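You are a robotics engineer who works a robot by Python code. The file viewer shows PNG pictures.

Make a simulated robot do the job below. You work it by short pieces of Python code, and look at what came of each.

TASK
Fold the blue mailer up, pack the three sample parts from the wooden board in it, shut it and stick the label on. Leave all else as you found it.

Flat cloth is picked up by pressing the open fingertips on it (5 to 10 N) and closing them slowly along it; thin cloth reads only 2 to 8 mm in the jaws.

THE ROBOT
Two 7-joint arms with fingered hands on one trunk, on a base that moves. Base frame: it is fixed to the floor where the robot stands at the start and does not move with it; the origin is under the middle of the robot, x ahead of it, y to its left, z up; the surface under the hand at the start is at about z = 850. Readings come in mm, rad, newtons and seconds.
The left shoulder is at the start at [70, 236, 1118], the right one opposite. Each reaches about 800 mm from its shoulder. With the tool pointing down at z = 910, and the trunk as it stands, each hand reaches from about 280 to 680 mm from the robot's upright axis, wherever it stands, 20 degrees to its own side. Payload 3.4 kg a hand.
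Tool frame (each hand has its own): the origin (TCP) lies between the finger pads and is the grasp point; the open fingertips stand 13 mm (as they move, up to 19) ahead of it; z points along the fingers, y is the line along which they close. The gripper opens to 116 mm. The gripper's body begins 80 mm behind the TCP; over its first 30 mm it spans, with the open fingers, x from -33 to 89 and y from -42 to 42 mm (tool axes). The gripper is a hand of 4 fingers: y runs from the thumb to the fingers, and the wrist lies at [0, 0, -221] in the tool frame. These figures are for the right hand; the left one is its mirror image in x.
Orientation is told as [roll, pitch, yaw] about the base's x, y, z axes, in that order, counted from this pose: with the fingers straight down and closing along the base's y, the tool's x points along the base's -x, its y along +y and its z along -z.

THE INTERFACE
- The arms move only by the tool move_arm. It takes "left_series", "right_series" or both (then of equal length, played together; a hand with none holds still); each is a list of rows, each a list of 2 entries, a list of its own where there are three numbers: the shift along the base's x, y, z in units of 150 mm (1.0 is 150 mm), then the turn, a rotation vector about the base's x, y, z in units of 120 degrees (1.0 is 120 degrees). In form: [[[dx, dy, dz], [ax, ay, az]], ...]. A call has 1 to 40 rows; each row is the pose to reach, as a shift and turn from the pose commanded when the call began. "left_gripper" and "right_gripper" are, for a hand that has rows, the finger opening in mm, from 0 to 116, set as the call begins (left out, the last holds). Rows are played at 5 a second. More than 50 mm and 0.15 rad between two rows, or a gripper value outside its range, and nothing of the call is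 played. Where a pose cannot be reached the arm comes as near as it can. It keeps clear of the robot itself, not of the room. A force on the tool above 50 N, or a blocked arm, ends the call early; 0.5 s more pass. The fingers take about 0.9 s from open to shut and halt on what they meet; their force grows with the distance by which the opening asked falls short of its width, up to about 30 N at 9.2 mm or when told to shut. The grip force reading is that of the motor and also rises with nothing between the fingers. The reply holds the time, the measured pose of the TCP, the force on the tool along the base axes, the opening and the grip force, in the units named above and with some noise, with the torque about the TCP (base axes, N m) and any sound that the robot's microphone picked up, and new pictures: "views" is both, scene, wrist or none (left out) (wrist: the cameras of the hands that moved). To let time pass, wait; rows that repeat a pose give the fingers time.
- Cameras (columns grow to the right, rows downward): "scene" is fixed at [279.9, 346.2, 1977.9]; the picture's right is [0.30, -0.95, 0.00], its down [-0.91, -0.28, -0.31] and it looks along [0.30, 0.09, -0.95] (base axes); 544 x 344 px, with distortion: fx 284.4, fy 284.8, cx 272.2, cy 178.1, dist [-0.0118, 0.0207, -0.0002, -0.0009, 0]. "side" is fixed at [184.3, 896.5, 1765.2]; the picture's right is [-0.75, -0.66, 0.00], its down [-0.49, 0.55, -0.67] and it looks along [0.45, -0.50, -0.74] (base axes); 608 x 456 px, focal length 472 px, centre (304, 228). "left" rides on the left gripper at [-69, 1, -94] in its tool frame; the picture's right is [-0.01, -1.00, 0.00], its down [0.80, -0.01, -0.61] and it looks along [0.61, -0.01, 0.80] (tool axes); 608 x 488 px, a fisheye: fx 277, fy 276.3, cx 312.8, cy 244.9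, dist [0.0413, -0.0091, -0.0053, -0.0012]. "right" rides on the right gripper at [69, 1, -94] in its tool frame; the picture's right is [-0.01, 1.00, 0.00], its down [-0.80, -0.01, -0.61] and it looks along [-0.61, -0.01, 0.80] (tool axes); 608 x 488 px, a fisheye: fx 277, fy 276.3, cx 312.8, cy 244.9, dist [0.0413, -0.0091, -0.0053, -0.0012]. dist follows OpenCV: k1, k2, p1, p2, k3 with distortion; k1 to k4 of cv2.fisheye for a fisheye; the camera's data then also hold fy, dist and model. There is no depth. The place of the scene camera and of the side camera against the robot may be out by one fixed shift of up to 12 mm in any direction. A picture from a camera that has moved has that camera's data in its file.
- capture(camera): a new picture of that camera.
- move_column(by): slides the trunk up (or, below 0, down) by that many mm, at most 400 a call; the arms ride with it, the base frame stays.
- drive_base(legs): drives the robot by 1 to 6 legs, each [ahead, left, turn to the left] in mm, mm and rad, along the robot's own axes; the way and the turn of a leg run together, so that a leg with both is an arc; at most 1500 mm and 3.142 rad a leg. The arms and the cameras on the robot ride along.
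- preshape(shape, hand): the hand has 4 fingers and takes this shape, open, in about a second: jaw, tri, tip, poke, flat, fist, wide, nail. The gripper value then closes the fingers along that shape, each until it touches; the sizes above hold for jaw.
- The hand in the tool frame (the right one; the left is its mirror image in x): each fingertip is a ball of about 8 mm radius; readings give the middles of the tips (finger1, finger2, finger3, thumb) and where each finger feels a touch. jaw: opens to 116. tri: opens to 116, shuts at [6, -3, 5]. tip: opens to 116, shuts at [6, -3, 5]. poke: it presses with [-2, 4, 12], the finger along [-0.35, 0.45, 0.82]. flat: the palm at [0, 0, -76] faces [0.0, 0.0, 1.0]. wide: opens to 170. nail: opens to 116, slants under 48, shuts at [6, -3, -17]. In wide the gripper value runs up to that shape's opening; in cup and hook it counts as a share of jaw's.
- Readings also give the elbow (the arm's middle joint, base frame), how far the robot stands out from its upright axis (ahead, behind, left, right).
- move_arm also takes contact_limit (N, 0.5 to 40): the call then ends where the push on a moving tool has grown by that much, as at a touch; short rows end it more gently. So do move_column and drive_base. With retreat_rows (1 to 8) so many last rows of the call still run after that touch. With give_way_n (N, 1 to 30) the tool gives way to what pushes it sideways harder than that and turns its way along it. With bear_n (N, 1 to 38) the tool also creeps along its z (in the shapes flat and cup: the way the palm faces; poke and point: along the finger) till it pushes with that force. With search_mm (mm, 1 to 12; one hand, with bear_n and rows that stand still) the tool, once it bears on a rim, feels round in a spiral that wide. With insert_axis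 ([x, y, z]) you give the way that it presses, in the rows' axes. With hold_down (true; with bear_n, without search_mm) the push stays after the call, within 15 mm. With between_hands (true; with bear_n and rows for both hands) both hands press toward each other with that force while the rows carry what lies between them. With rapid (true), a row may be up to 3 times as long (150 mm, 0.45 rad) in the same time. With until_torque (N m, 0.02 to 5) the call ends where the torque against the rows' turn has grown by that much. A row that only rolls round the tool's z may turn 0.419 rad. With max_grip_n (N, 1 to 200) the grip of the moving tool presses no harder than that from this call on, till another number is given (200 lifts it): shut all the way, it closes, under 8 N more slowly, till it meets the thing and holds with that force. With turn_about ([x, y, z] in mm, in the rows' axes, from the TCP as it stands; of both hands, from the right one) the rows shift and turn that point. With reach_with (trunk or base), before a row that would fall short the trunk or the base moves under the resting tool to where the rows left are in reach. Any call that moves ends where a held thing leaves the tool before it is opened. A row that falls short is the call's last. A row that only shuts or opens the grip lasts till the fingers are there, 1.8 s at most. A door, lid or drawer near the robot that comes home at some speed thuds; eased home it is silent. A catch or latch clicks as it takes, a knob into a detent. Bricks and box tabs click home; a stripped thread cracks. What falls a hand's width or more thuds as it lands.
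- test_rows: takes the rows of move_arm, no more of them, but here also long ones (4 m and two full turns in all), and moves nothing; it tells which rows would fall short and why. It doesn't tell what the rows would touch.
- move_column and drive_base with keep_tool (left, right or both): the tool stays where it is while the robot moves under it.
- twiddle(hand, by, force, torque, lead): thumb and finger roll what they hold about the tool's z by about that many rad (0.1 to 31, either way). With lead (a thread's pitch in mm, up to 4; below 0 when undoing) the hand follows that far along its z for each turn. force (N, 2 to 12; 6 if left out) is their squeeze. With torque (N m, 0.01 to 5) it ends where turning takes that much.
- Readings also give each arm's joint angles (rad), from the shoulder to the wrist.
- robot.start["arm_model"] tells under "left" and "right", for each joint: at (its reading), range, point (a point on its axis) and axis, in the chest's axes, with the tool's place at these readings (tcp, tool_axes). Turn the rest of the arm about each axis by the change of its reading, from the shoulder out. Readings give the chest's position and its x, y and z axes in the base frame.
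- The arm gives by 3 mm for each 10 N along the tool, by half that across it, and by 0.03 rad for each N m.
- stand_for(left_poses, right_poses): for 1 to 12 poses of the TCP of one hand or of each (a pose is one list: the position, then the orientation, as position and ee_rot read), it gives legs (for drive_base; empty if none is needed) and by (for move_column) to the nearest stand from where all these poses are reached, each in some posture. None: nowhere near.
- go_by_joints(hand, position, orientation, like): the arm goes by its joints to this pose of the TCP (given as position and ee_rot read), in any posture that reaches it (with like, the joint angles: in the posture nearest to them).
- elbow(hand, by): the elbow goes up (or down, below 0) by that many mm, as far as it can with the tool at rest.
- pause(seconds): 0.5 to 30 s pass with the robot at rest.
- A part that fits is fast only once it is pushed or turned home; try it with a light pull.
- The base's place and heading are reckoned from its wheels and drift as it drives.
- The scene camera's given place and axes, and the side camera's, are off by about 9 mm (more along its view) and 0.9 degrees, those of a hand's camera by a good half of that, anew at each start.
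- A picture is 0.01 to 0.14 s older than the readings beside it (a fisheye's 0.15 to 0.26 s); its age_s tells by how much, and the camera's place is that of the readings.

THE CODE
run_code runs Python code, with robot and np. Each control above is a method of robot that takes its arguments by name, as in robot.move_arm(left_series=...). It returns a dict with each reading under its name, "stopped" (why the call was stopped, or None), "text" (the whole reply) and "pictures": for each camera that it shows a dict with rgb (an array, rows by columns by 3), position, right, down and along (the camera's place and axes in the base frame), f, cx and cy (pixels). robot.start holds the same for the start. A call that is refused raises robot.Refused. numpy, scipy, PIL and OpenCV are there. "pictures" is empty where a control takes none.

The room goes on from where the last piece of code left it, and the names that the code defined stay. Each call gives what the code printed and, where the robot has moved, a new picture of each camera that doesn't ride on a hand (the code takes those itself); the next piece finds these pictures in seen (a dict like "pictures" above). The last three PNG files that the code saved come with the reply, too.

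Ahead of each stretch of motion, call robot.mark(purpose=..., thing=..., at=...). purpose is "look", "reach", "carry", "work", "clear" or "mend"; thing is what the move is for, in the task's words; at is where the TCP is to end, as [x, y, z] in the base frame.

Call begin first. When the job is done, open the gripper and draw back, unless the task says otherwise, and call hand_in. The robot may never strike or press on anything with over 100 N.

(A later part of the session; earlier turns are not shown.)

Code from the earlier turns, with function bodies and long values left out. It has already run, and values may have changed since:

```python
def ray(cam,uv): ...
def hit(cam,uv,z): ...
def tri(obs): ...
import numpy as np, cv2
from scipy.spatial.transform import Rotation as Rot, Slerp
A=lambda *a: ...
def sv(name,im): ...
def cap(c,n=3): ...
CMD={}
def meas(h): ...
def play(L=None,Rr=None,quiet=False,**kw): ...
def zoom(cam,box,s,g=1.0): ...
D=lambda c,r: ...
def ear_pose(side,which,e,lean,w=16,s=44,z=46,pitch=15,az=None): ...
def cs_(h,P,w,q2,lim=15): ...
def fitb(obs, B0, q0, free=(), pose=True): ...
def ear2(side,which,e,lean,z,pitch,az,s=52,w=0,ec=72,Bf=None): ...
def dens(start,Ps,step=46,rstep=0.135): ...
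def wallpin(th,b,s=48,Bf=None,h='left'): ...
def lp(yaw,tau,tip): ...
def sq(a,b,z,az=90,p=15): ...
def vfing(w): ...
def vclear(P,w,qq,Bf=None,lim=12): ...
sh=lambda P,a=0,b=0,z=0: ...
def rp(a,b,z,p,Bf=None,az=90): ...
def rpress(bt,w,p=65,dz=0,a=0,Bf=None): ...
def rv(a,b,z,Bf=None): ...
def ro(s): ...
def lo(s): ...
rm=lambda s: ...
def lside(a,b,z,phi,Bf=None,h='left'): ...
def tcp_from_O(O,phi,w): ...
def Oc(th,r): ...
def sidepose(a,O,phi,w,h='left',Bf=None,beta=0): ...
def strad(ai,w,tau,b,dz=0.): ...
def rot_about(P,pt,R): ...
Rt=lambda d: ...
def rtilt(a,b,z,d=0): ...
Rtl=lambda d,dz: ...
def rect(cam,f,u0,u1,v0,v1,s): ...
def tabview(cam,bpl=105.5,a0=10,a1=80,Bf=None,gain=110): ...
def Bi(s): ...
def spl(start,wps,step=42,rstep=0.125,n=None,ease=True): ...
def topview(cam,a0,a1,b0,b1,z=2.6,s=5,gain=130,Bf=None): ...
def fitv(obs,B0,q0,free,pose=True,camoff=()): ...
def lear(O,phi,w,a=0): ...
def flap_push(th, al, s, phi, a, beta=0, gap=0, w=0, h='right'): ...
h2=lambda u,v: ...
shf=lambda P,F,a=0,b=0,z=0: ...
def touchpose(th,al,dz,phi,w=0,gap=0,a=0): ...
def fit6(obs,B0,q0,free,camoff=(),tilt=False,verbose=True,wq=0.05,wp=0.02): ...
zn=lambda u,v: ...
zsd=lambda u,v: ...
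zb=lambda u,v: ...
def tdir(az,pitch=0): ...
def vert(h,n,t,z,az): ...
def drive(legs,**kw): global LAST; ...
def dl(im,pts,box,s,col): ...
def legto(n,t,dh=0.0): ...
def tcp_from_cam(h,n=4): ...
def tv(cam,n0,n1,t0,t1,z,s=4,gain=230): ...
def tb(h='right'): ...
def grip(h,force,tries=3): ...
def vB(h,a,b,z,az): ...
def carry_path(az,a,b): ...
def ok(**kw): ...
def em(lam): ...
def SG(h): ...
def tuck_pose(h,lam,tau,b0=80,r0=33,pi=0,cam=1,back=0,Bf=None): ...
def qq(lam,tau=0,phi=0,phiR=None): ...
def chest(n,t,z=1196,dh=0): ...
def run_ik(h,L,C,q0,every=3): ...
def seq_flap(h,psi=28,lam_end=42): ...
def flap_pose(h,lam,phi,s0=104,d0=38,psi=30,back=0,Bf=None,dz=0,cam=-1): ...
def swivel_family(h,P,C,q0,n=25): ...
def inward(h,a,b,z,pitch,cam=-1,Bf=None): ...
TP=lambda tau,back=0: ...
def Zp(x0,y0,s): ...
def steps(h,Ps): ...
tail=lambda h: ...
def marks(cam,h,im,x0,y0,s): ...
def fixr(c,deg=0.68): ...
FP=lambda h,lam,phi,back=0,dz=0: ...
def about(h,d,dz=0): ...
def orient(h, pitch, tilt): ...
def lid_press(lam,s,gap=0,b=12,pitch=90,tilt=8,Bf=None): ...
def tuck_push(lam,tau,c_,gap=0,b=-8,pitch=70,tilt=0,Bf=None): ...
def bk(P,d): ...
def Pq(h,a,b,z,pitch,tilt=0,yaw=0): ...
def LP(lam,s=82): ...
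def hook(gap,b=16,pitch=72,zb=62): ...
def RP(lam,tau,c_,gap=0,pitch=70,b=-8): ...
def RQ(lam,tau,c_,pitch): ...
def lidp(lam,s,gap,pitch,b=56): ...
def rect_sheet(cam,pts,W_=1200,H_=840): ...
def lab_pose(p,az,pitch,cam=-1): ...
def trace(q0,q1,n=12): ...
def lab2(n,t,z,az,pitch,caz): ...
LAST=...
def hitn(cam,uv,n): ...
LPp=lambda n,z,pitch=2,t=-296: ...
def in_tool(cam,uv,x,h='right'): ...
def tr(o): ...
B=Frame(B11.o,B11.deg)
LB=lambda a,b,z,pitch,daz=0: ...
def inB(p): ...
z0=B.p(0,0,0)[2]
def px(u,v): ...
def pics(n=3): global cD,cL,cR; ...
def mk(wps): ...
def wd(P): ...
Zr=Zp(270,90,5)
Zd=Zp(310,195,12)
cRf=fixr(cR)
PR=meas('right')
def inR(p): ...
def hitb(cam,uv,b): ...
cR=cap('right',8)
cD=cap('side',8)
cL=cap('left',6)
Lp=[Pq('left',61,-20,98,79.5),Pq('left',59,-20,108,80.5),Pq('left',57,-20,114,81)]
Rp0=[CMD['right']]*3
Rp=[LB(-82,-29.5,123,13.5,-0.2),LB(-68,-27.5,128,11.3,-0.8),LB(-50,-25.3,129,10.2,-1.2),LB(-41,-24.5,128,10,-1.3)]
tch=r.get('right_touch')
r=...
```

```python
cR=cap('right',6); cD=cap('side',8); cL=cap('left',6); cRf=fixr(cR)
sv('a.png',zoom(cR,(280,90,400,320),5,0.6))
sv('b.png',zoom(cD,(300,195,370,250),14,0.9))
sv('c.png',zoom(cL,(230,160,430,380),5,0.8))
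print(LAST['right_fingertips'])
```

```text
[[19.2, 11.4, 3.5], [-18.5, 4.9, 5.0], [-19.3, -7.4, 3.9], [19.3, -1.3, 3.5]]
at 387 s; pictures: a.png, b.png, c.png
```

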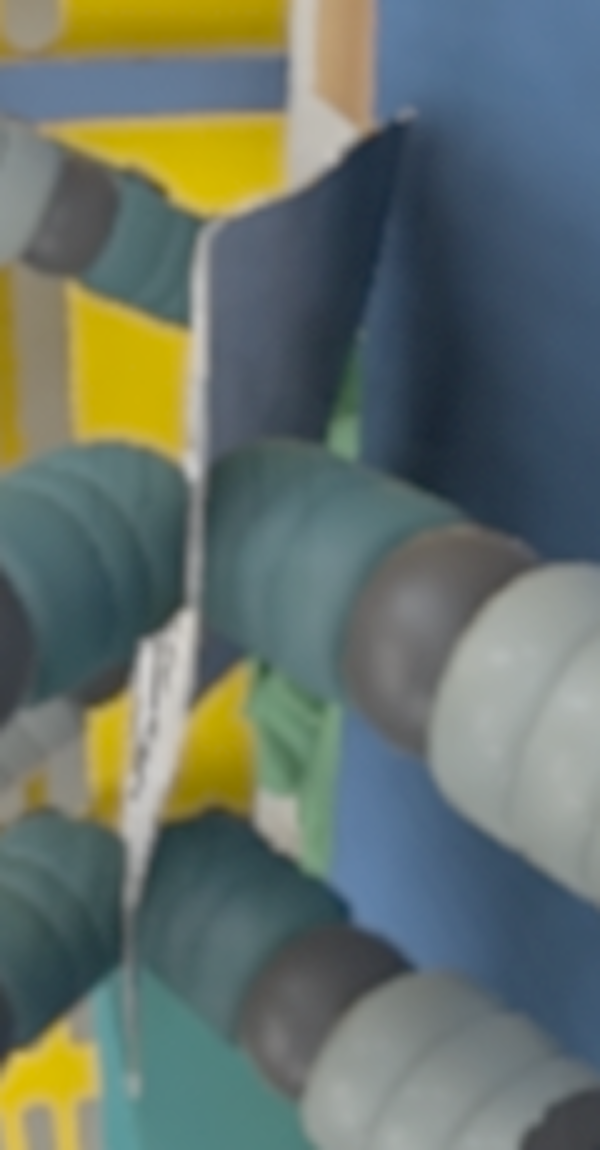

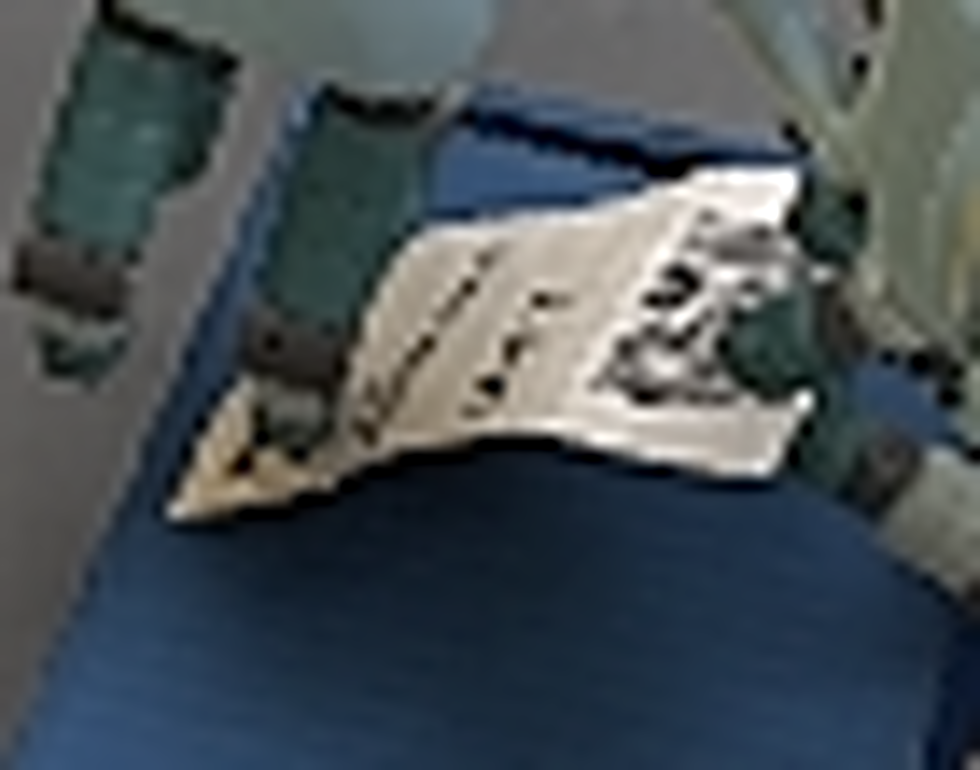

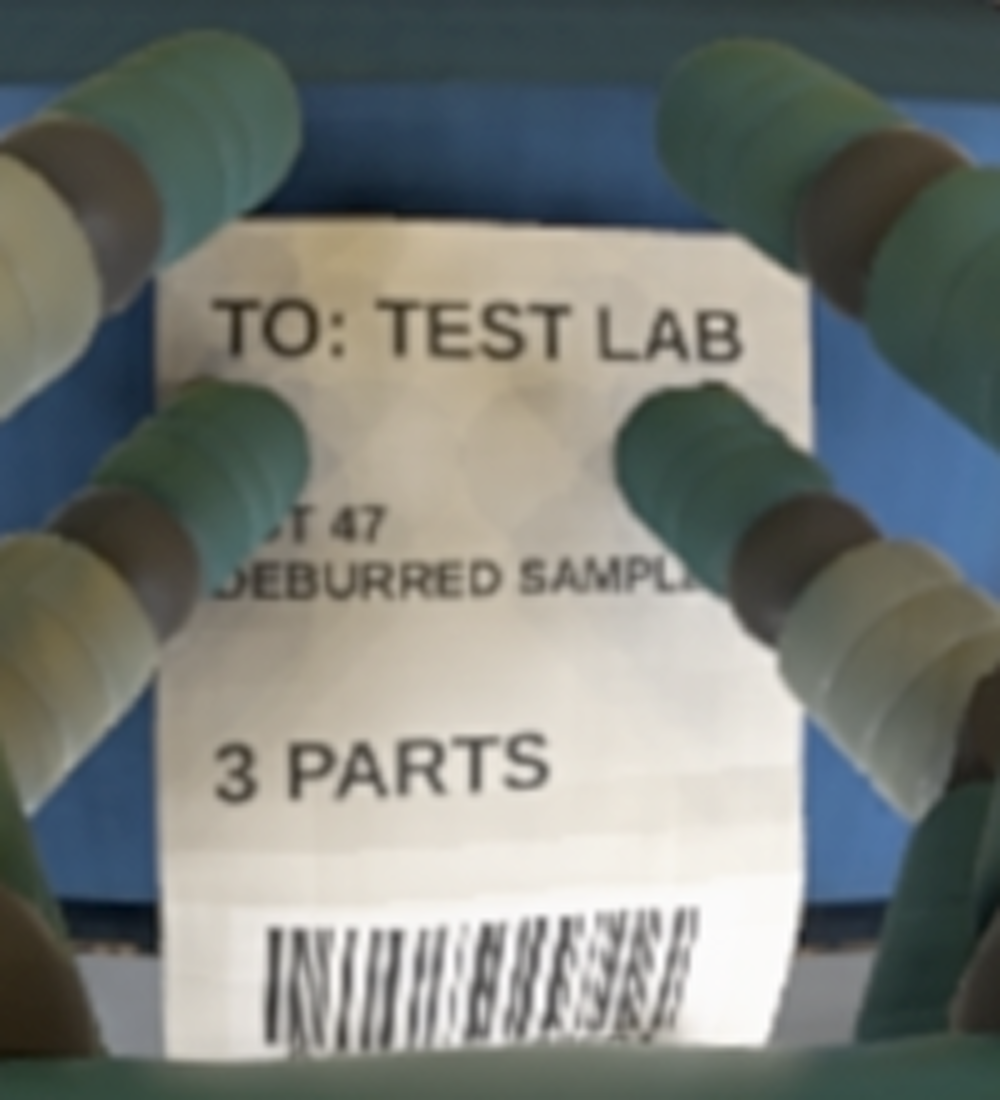

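```python
Zr=Zp(280,90,5); Zd=Zp(300,195,14); Zl=Zp(230,160,5)
p,e=tri([(cL,Zl(805,241)),(cRf,Zr(412,112))]); fr=inB(p); print('far right',np.round(fr,1),e)
p,e=tri([(cL,Zl(156,222)),(cD,Zd(166,517))]); fl=inB(p); print('far left',np.round(fl,1),e)
for z in (80,84,88,92):
    q_=inB(hit(cL,Zl(156,222),z0+z)); print(z,np.round(q_,1),round(np.linalg.norm(q_-fr),1))
print('lid corners',[np.round(inB(hit(cL,px(*uv),z0+75)),1) for uv in ((261,375),(908,377),(236,368),(942,368),(650,357))])
for uv in ((166,517),(330,490),(430,440),(540,435),(640,455),(775,478)): print(np.round(hitb(cD,Zd(*uv),14),1))
p,e=tri([(cRf,Zr(133,1092)),(cD,Zd(775,478))]); print('near left',np.round(inB(p),1),e)
```

```text
far right [ 50.9 -61.6  74.5] [1.1179071366978235, 1.117907136697719]
far left [58.  11.8 87.8] [0.5412685088170593, 0.5412685088170182]
80 [54.5 13.1 80. ] 75.0
84 [56.1 12.3 84. ] 74.7
88 [57.6 11.5 88. ] 74.7
92 [59.1 10.7 92. ] 74.9
lid corners [array([ 66.8, 101.1,  75. ]), array([  65.8, -101.8,   75. ]), array([ 70., 111.,  75.]), array([  69.7, -113.3,   75. ]), array([ 68.2, -22.8,  75. ])]
[57.9 14.  89.9]
[ 29.9  14.  106.1]
[ 13.5  14.  123.6]
[ -4.5  14.  130.8]
[-20.9  14.  131.6]
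[-42.8  14.  133.5]
near left [-42.8  10.9 129.1] [0.8454891019597008, 0.8454891019597655]
at 387 s; pictures: none, as the robot has not moved
```

```python
from scipy.optimize import least_squares
P0=CMD['right']
off=A(1.2,0.5,0)
pts={'fr':A(50.9,-62.2,74.0)+off,'fl':A(57.6,12.0,88)+off,'nl':A(-42.8,10.9,129.1)+off}
loc={k:P0[1].T@(B.p(*v)-P0[0]) for k,v in pts.items()}; print({k:np.round(v,1) for k,v in loc.items()})
def RL(a,b,z,pitch,daz,roll):
    p,R_=LB(a,b,z,pitch,daz); return (p,R_@Rot.from_rotvec([0,0,np.radians(roll)]).as_matrix())
def corners(P): return {k:inB(P[0]+P[1]@v) for k,v in loc.items()}
def res(x):
    c=corners(RL(x[0],x[1],x[2],10,x[3],x[4]))
    return [c['fr'][2]-c['fl'][2],c['fr'][0]-c['fl'][0],(c['fr'][0]+c['fl'][0])/2-60,(c['fr'][1]+c['fl'][1])/2+19,c['fr'][2]-75.5,0.7*(c['nl'][1]-c['fl'][1])]
s=least_squares(res,[-40,-25,122,0,0]); xs=s.x; print(np.round(xs,1),np.round(s.fun,1))
print({k:np.round(v,1) for k,v in corners(RL(xs[0],xs[1],xs[2],10,xs[3],xs[4])).items()})
```

```text
{'fr': array([ 35.1,  36.9, 101.9]), 'fl': array([-39.3,  22.2, 104.4]), 'nl': array([-35.9,  -0.8,  -1.6])}
[-36.5 -17.6 122.2   1.3 -11.1] [ 0.3 -0.8 -0.  -0.   0.  -0.8]
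{'fr': array([ 59.6, -56.9,  75.5]), 'fl': array([60.4, 18.9, 75.2]), 'nl': array([-39.9,  17.7, 116.5])}
at 387 s; pictures: none, as the robot has not moved
```

```python
Rp=[RL(-39.5,-22.5,129,10,-0.6,-4),RL(-37.5,-19,128,10,0.7,-8.5),RL(-36.5,-17.6,125,10,1.3,-10.8),RL(-36.3,-17.6,121,10,1.3,-11),RL(-36,-17.6,117.5,10,1.3,-11)]
Lp=[Pq('left',57.3,-20,114,81),Pq('left',58,-19.9,113,80.7),Pq('left',59.5,-19.7,110.5,80),Pq('left',61,-19.5,107,79.3),Pq('left',62,-19.5,104,79)]
assert ok(L=Lp,Rr=Rp)
robot.mark(purpose="mend",thing="label",at=[float(x) for x in Rp[-1][0]])
r=play(L=Lp,Rr=Rp)
pics()
```

```text
5 rows: every row is in reach
t 388.7 stopped: None ['right_touch: [[20.0, 4.3, 3.1], [-17.8, -0.5, 4.2], [-19.1, -1.4, 4.1], [19.4, 3.5, 2.8]]', "left joints allow a turn about the tool's z of: [2.269, -3.665]", "right joints allow a turn about the tool's z of: [5.411, -2.443]", 'stops so far: 1, the hardest at 54 N']
  left box pos [ 61.9 -18.4 103.2] err [-0.1  1.1 -0.8] 0.002 F [-0.3 -0.1 -0.1] T [-0.02  0.01 -0.01] w 30.5 g 0.1
  right box pos [-35.2 -18.5 117.5] err [ 0.8 -0.9  0. ] 0.004 F [-0.1  0.1 -0.1] T [ 0.   -0.02  0.01] w 0.0 g 8.5
at 389 s; pictures: scene, side, a.png, b.png, c.png
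```

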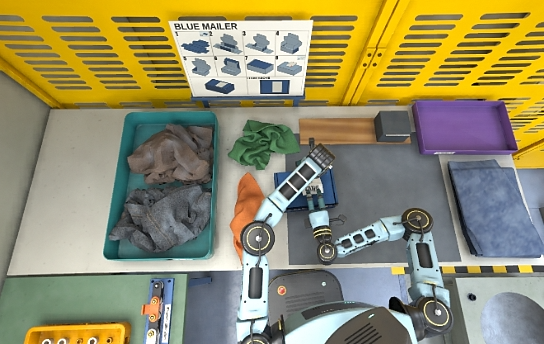

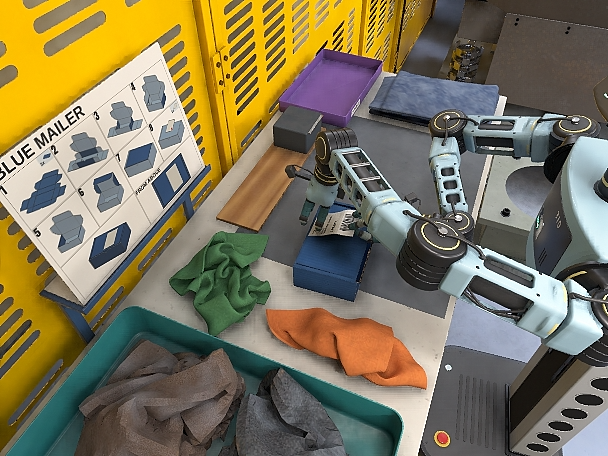

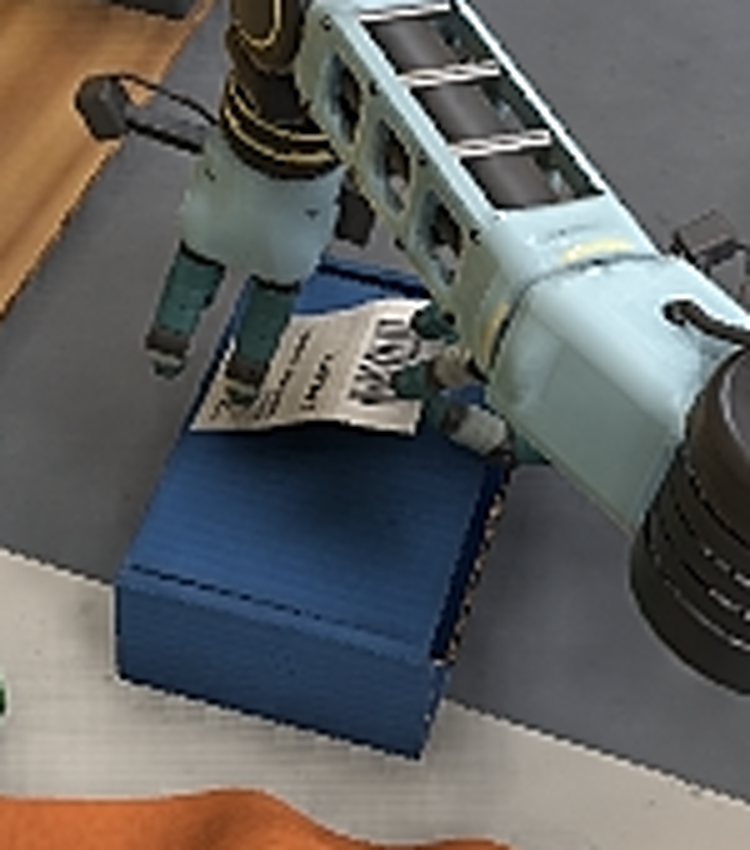

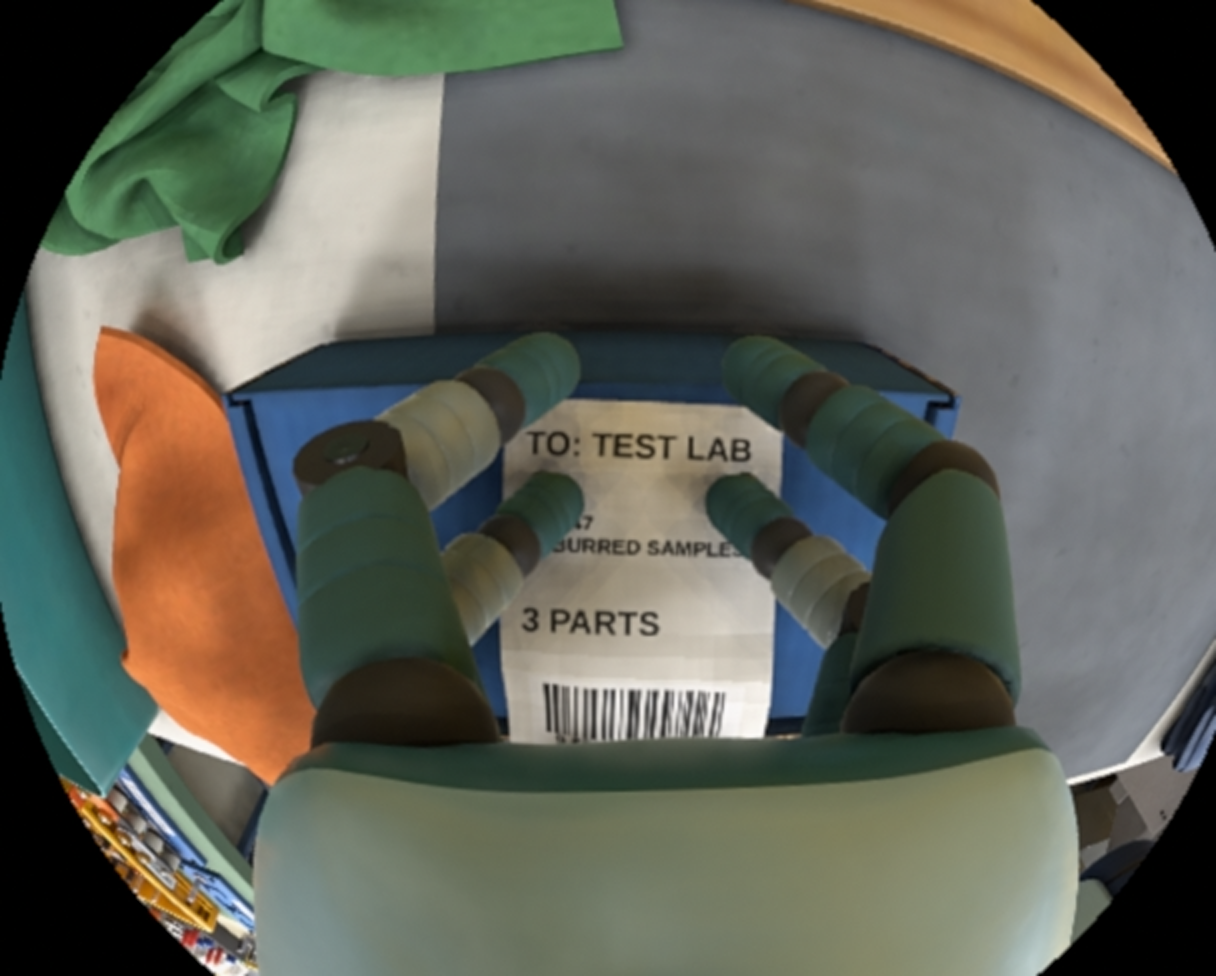

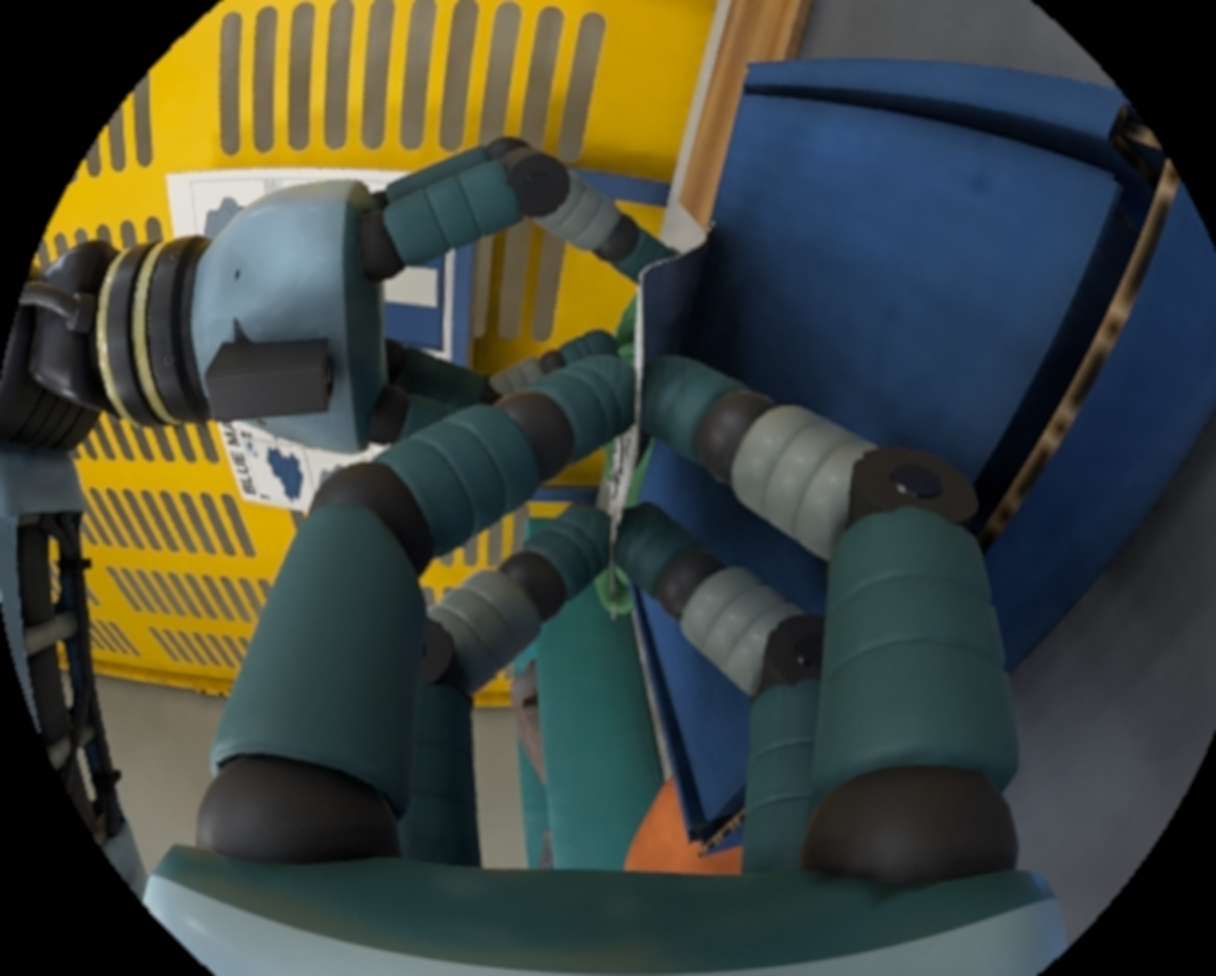

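```python
cL=cap('left',6)
for nm,uv,z in (('edgeL',(566,399),75.5),('edgeR',(742,406),75.5),('sideL',(503,460),80),('sideR',(781,450),80),('lidL',(261,400),75),('lidR',(925,403),75),('outL',(225,393),75),('outR',(962,394),75),('back',(650,383),75.5),('nearL',(510,735),116),('nearR',(765,735),116)):
    print(nm,np.round(inB(hit(cL,px(*uv),z0+z)),1))
sv('a.png',zoom(cL,(100,160,500,280),3,0.7))
```

```text
edgeL [65.1  1.7 75.5]
edgeR [ 63.8 -45.2  75.5]
sideL [49.4 19.  80. ]
sideR [ 53.1 -56.2  80. ]
lidL [67.5 95.8 75. ]
lidR [  67.  -100.2   75. ]
outL [ 70.6 109.8  75. ]
outR [  70.6 -112.6   75. ]
back [ 69.7 -20.3  75.5]
nearL [-20.7  18.5 116. ]
nearR [-20.7 -55.2 116. ]
at 389 s; pictures: a.png
```

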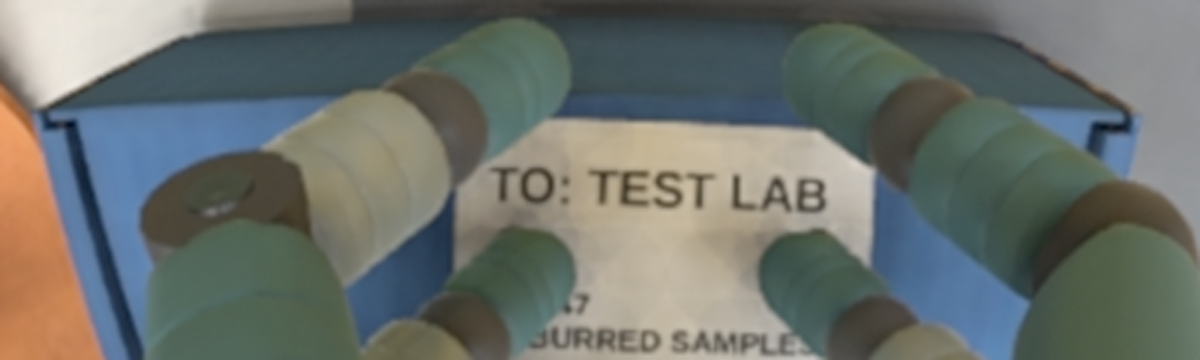

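```python
Rp=[RL(-38,-19.3,117.5,10,1.7,-11),RL(-39.3,-20.3,117.5,10,2.0,-11)]
Lp=[Pq('left',62,-20,102.5,79),Pq('left',62,-20.3,100.5,79)]
robot.mark(purpose="work",thing="label",at=[float(x) for x in Pq('left',62,-20,91,79)[0]])
r=play(L=Lp,Rr=Rp)
r=play(L=[Pq('left',61,-20.3,z,79) for z in (97,94.5,93.5,93.5,93.5,93.5,93.5,93.5)],bear_n=8,hold_down=True)
print(r['text'][:900])
pics()
```

```text
t 389.5 stopped: None ['right_touch: [[19.5, 4.9, 3.2], [-17.8, -0.5, 4.3], [-19.1, -1.5, 4.1], [18.9, 3.7, 2.9]]', "left joints allow a turn about the tool's z of: [2.269, -3.665]", "right joints allow a turn about the tool's z of: [5.411, -2.443]", 'stops so far: 1, the hardest at 54 N']
  left box pos [ 61.8 -19.5  99.8] err [-0.2  0.8 -0.7] 0.002 F [0.2 0.  0. ] T [ 0.02 -0.01 -0.02] w 30.5 g 0.1
  right box pos [-38.8 -20.  118.4] err [0.5 0.3 0.9] 0.008 F [-1.  -0.   0.1] T [ 0.03 -0.    0.01] w 0.0 g 7.6
t 391.2 stopped: None ['left_mean force: [0.21, 0.85, 9.75]', 'left_still pressing with: 8', 'left_touch: [-, [24.0, 25.3, 14.4], [22.1, -25.0, 14.0], -]', 'right_mean force: [1.14, 0.51, -1.81]', 'right_touch: [[18.6, 5.2, 3.9], [-18.1, -0.3, 6.2], [-19.4, -1.5, 3.3], [18.9, 3.9, 2.2]]', "left joints allow a turn about the tool's z of: [2.269, -3.665]", 'stops so far: 1, the hardest at 54 N']
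  left box pos [ 62.1 -19.   91. ] err [ 1.1  1.3 -2.5] 0.006 F [0.3 1.3 8.6] T [0.14 0.18 0.  ] w 30.0 g 0.1
  right box pos [-38.4 -19.8 118.2] err [0.9 0.5 0.7] 0.008 F [ 2.1  0.4 -1.8] T [-0.02  0.05 -0.02] w 0.0 g 8.2
time: 391.2
left_position: [681.5, 311.4, 942.3]
left_ee_rot: [-0.003, -0.188, 0.418]
left_contact_force: [-0.2, 1.3, 8.6]
left_mean force: [0.21, 0.85, 9.75]
left_still pressing with: 8
left_torque: [0.06, 0.22, 0.0]
left_width: 30.0
left_grip_force: 0.1
left_shape: jaw
left_fingertips: [[-18.5, 22.9, 4.4], [19.6, 23.2, 4.8], [18.6, -22.8, 5.4], [-19.1, -22.4, 5.5]]
left_touch: [-, [24.0, 25.3, 14.4], [22.1, -25.0, 14.0], -]
left_joint angles: [1.717, -0.038, -1.698, 0.876, -1.518, 1.44, -0.693]
left_elbow: [357.1, 399.6, 1157.5]
right_position: [589.9, 270.2, 969.5]
right_ee_rot: [-1.389, 0.185, 2.05]
right_contact_force: [1.8, 1.2, -1.8]
right_mean force: [1.14, 0.51, -1.81]
right_torque: [-0.04, 0.04, -0.02]
right_width: 0.0
right_grip_force: 8.2
right_shape: wide
right_fingertips: [[19.2, 11.4, 3.5], [-18.5, 4.9, 5.0], [-19.3, -7.4, 3.9], [19.3, -1.3, 3.5]]
right_touch: [[18.6, 5.2,
at 391 s; pictures: scene, side, a.png, b.png, c.png
```

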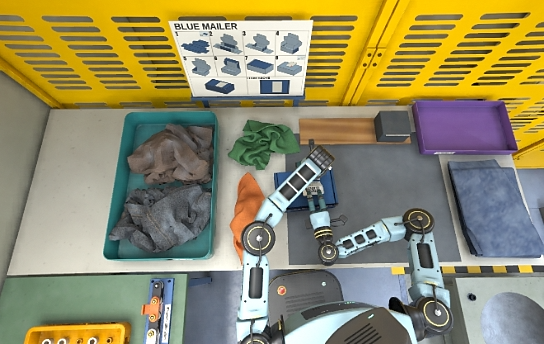

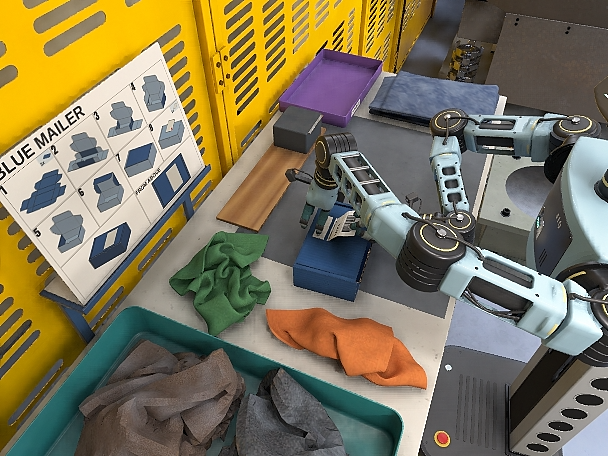

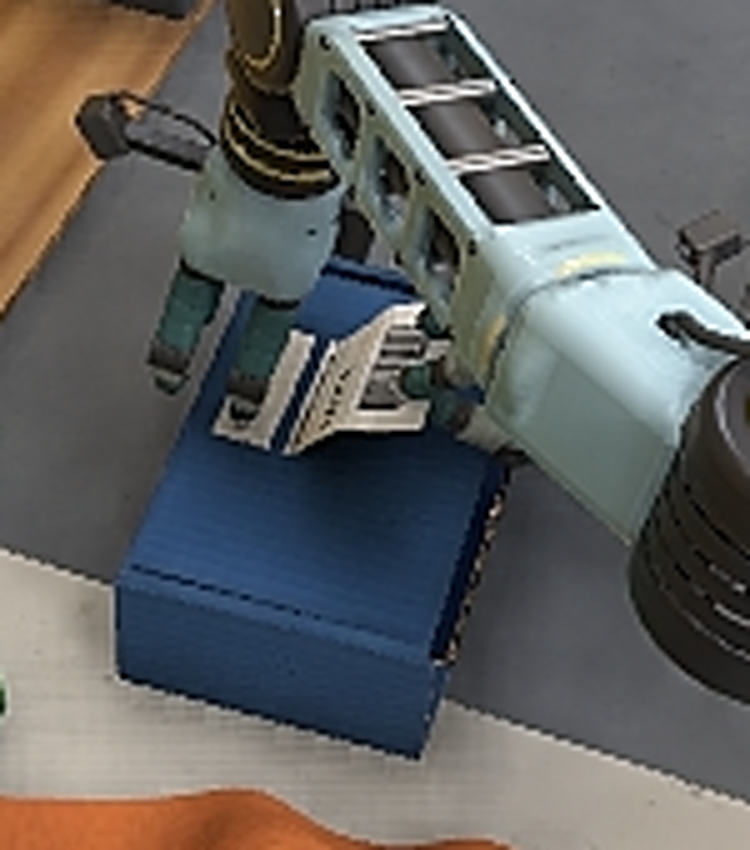

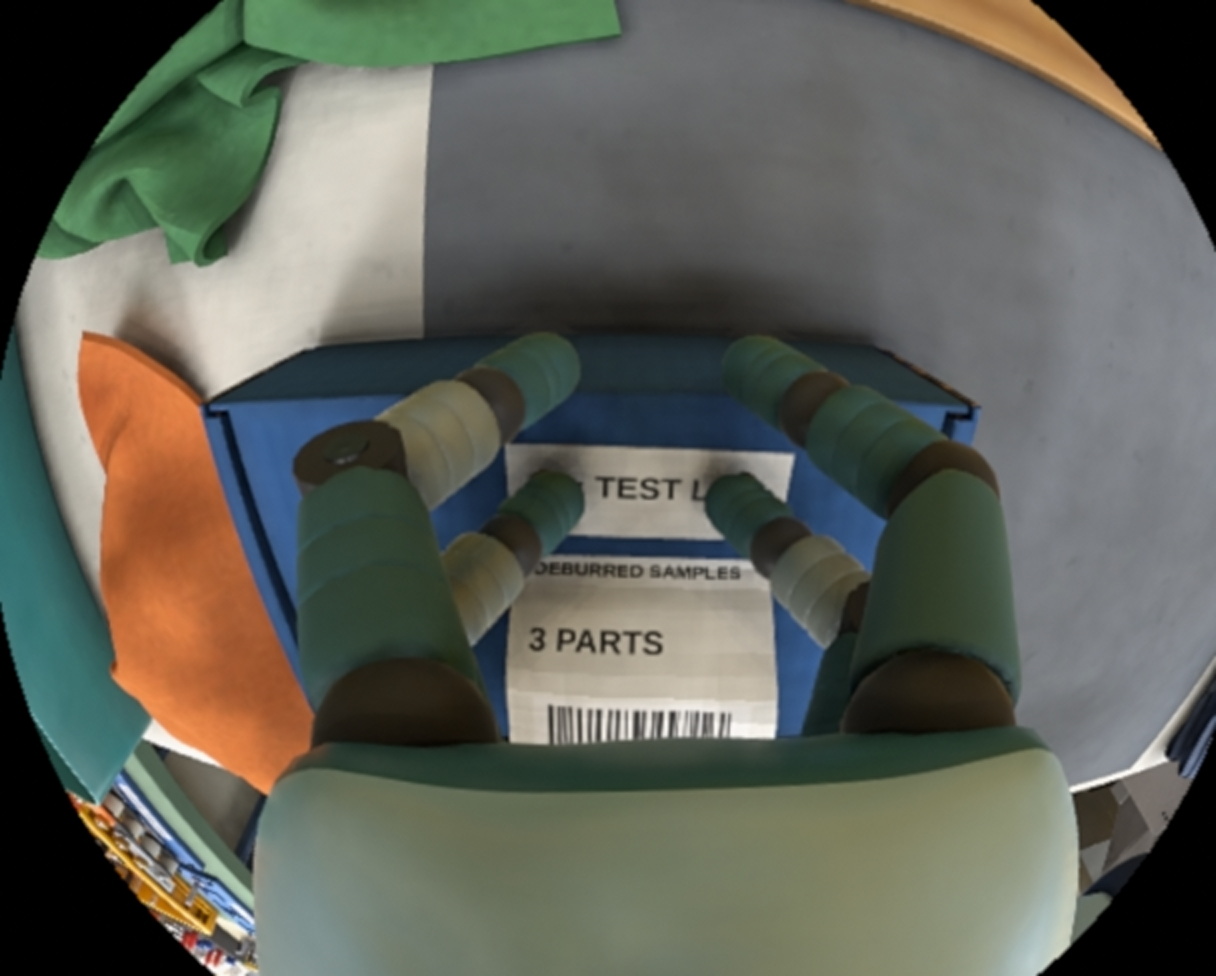

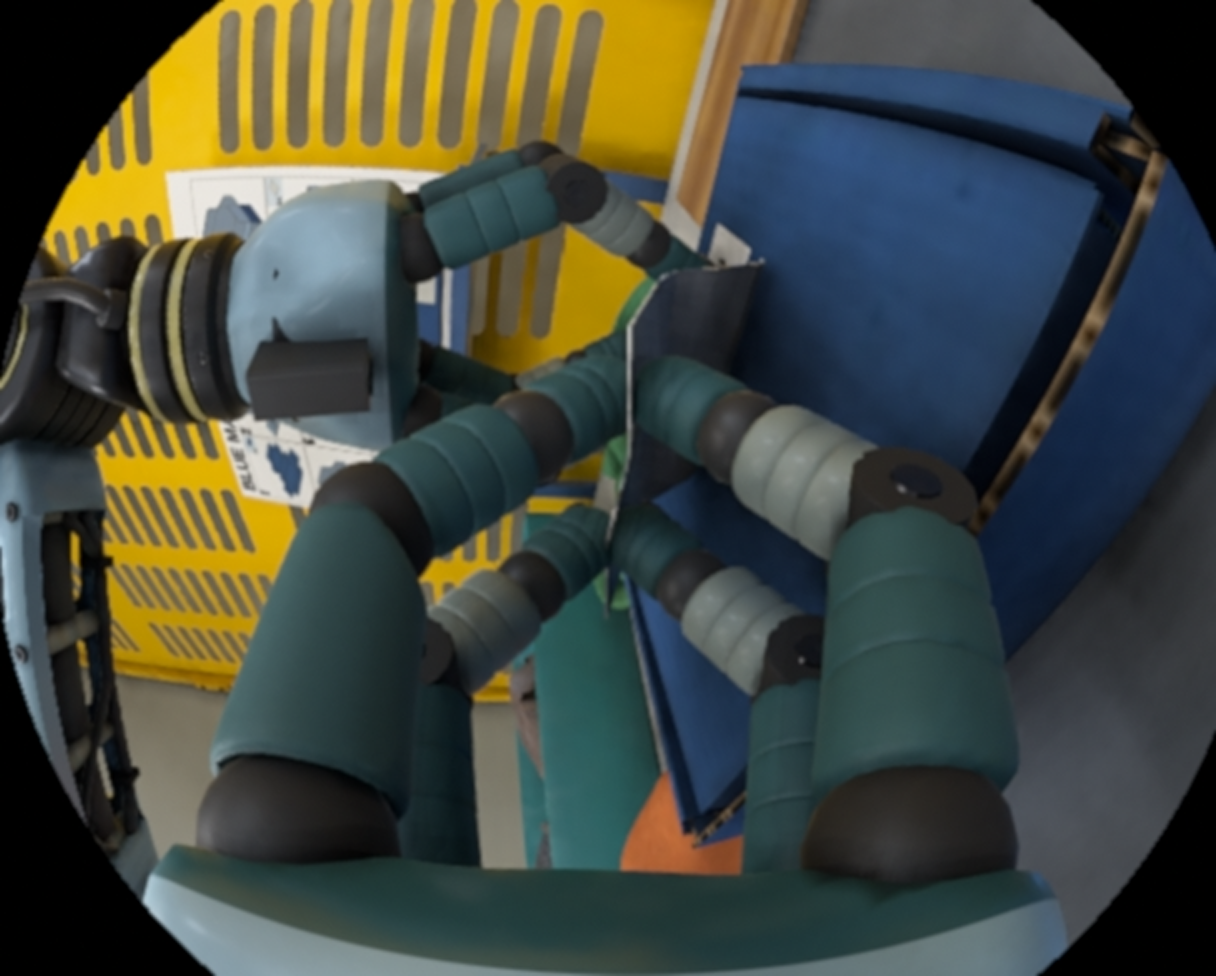

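```python
for nm,uv,z in (('fl',(506,445),75),('fr',(796,453),75),('stripe1',(650,538),74.5),('stripe2',(650,557),74.5),('outL',(201,403),75),('outR',(981,406),75),('back',(650,393),75.5)):
    print(nm,np.round(inB(hit(cL,px(*uv),z0+z)),1))
Rp=[RL(-41,-20.3,117.5,10,2,-11),RL(-50,-20.6,117.5,10.3,1.8,-10.5),RL(-62,-21.5,118,11.3,1.4,-9.5),RL(-75,-23.5,119,13,1,-8),RL(-85,-27,120.5,15.5,1,-6)]
assert ok(Rr=Rp)
robot.mark(purpose="clear",thing="label",at=[float(x) for x in Rp[-1][0]])
r=play(Rr=Rp,right_gripper=12,contact_limit=7)
pics()
```

```text
fl [56.8 16.9 75. ]
fr [ 55.5 -58.   75. ]
stripe1 [ 29.  -20.7  74.5]
stripe2 [ 22.6 -20.9  74.5]
outL [ 71.7 111.2  75. ]
outR [  71.5 -111.6   75. ]
back [ 70.9 -19.4  75.5]
5 rows: every row is in reach
t 394.0 stopped: None ['left_still pressing with: 8', 'left_touch: [-, [23.3, 23.7, 13.6], [22.6, -24.2, 14.0], -]', 'right_touch: [-, [-18.8, 5.6, 5.0], -, -]', "right joints allow a turn about the tool's z of: [5.236, -2.443]", 'stops so far: 1, the hardest at 54 N']
  left box pos [ 63.2 -19.   90.9] err [ 2.2  1.3 -2.6] 0.002 F [ 2.2 -0.2  9.1] T [-0.01  0.15  0.06] w 30.7 g 0.1
  right box pos [-84.7 -28.3 122.4] err [ 0.3 -1.3  1.9] 0.003 F [-0.5 -0.2 -0.4] T [ 0.02 -0.02 -0.01] w 12.3 g 0.1
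at 394 s; pictures: scene, side, a.png, b.png, c.png
```

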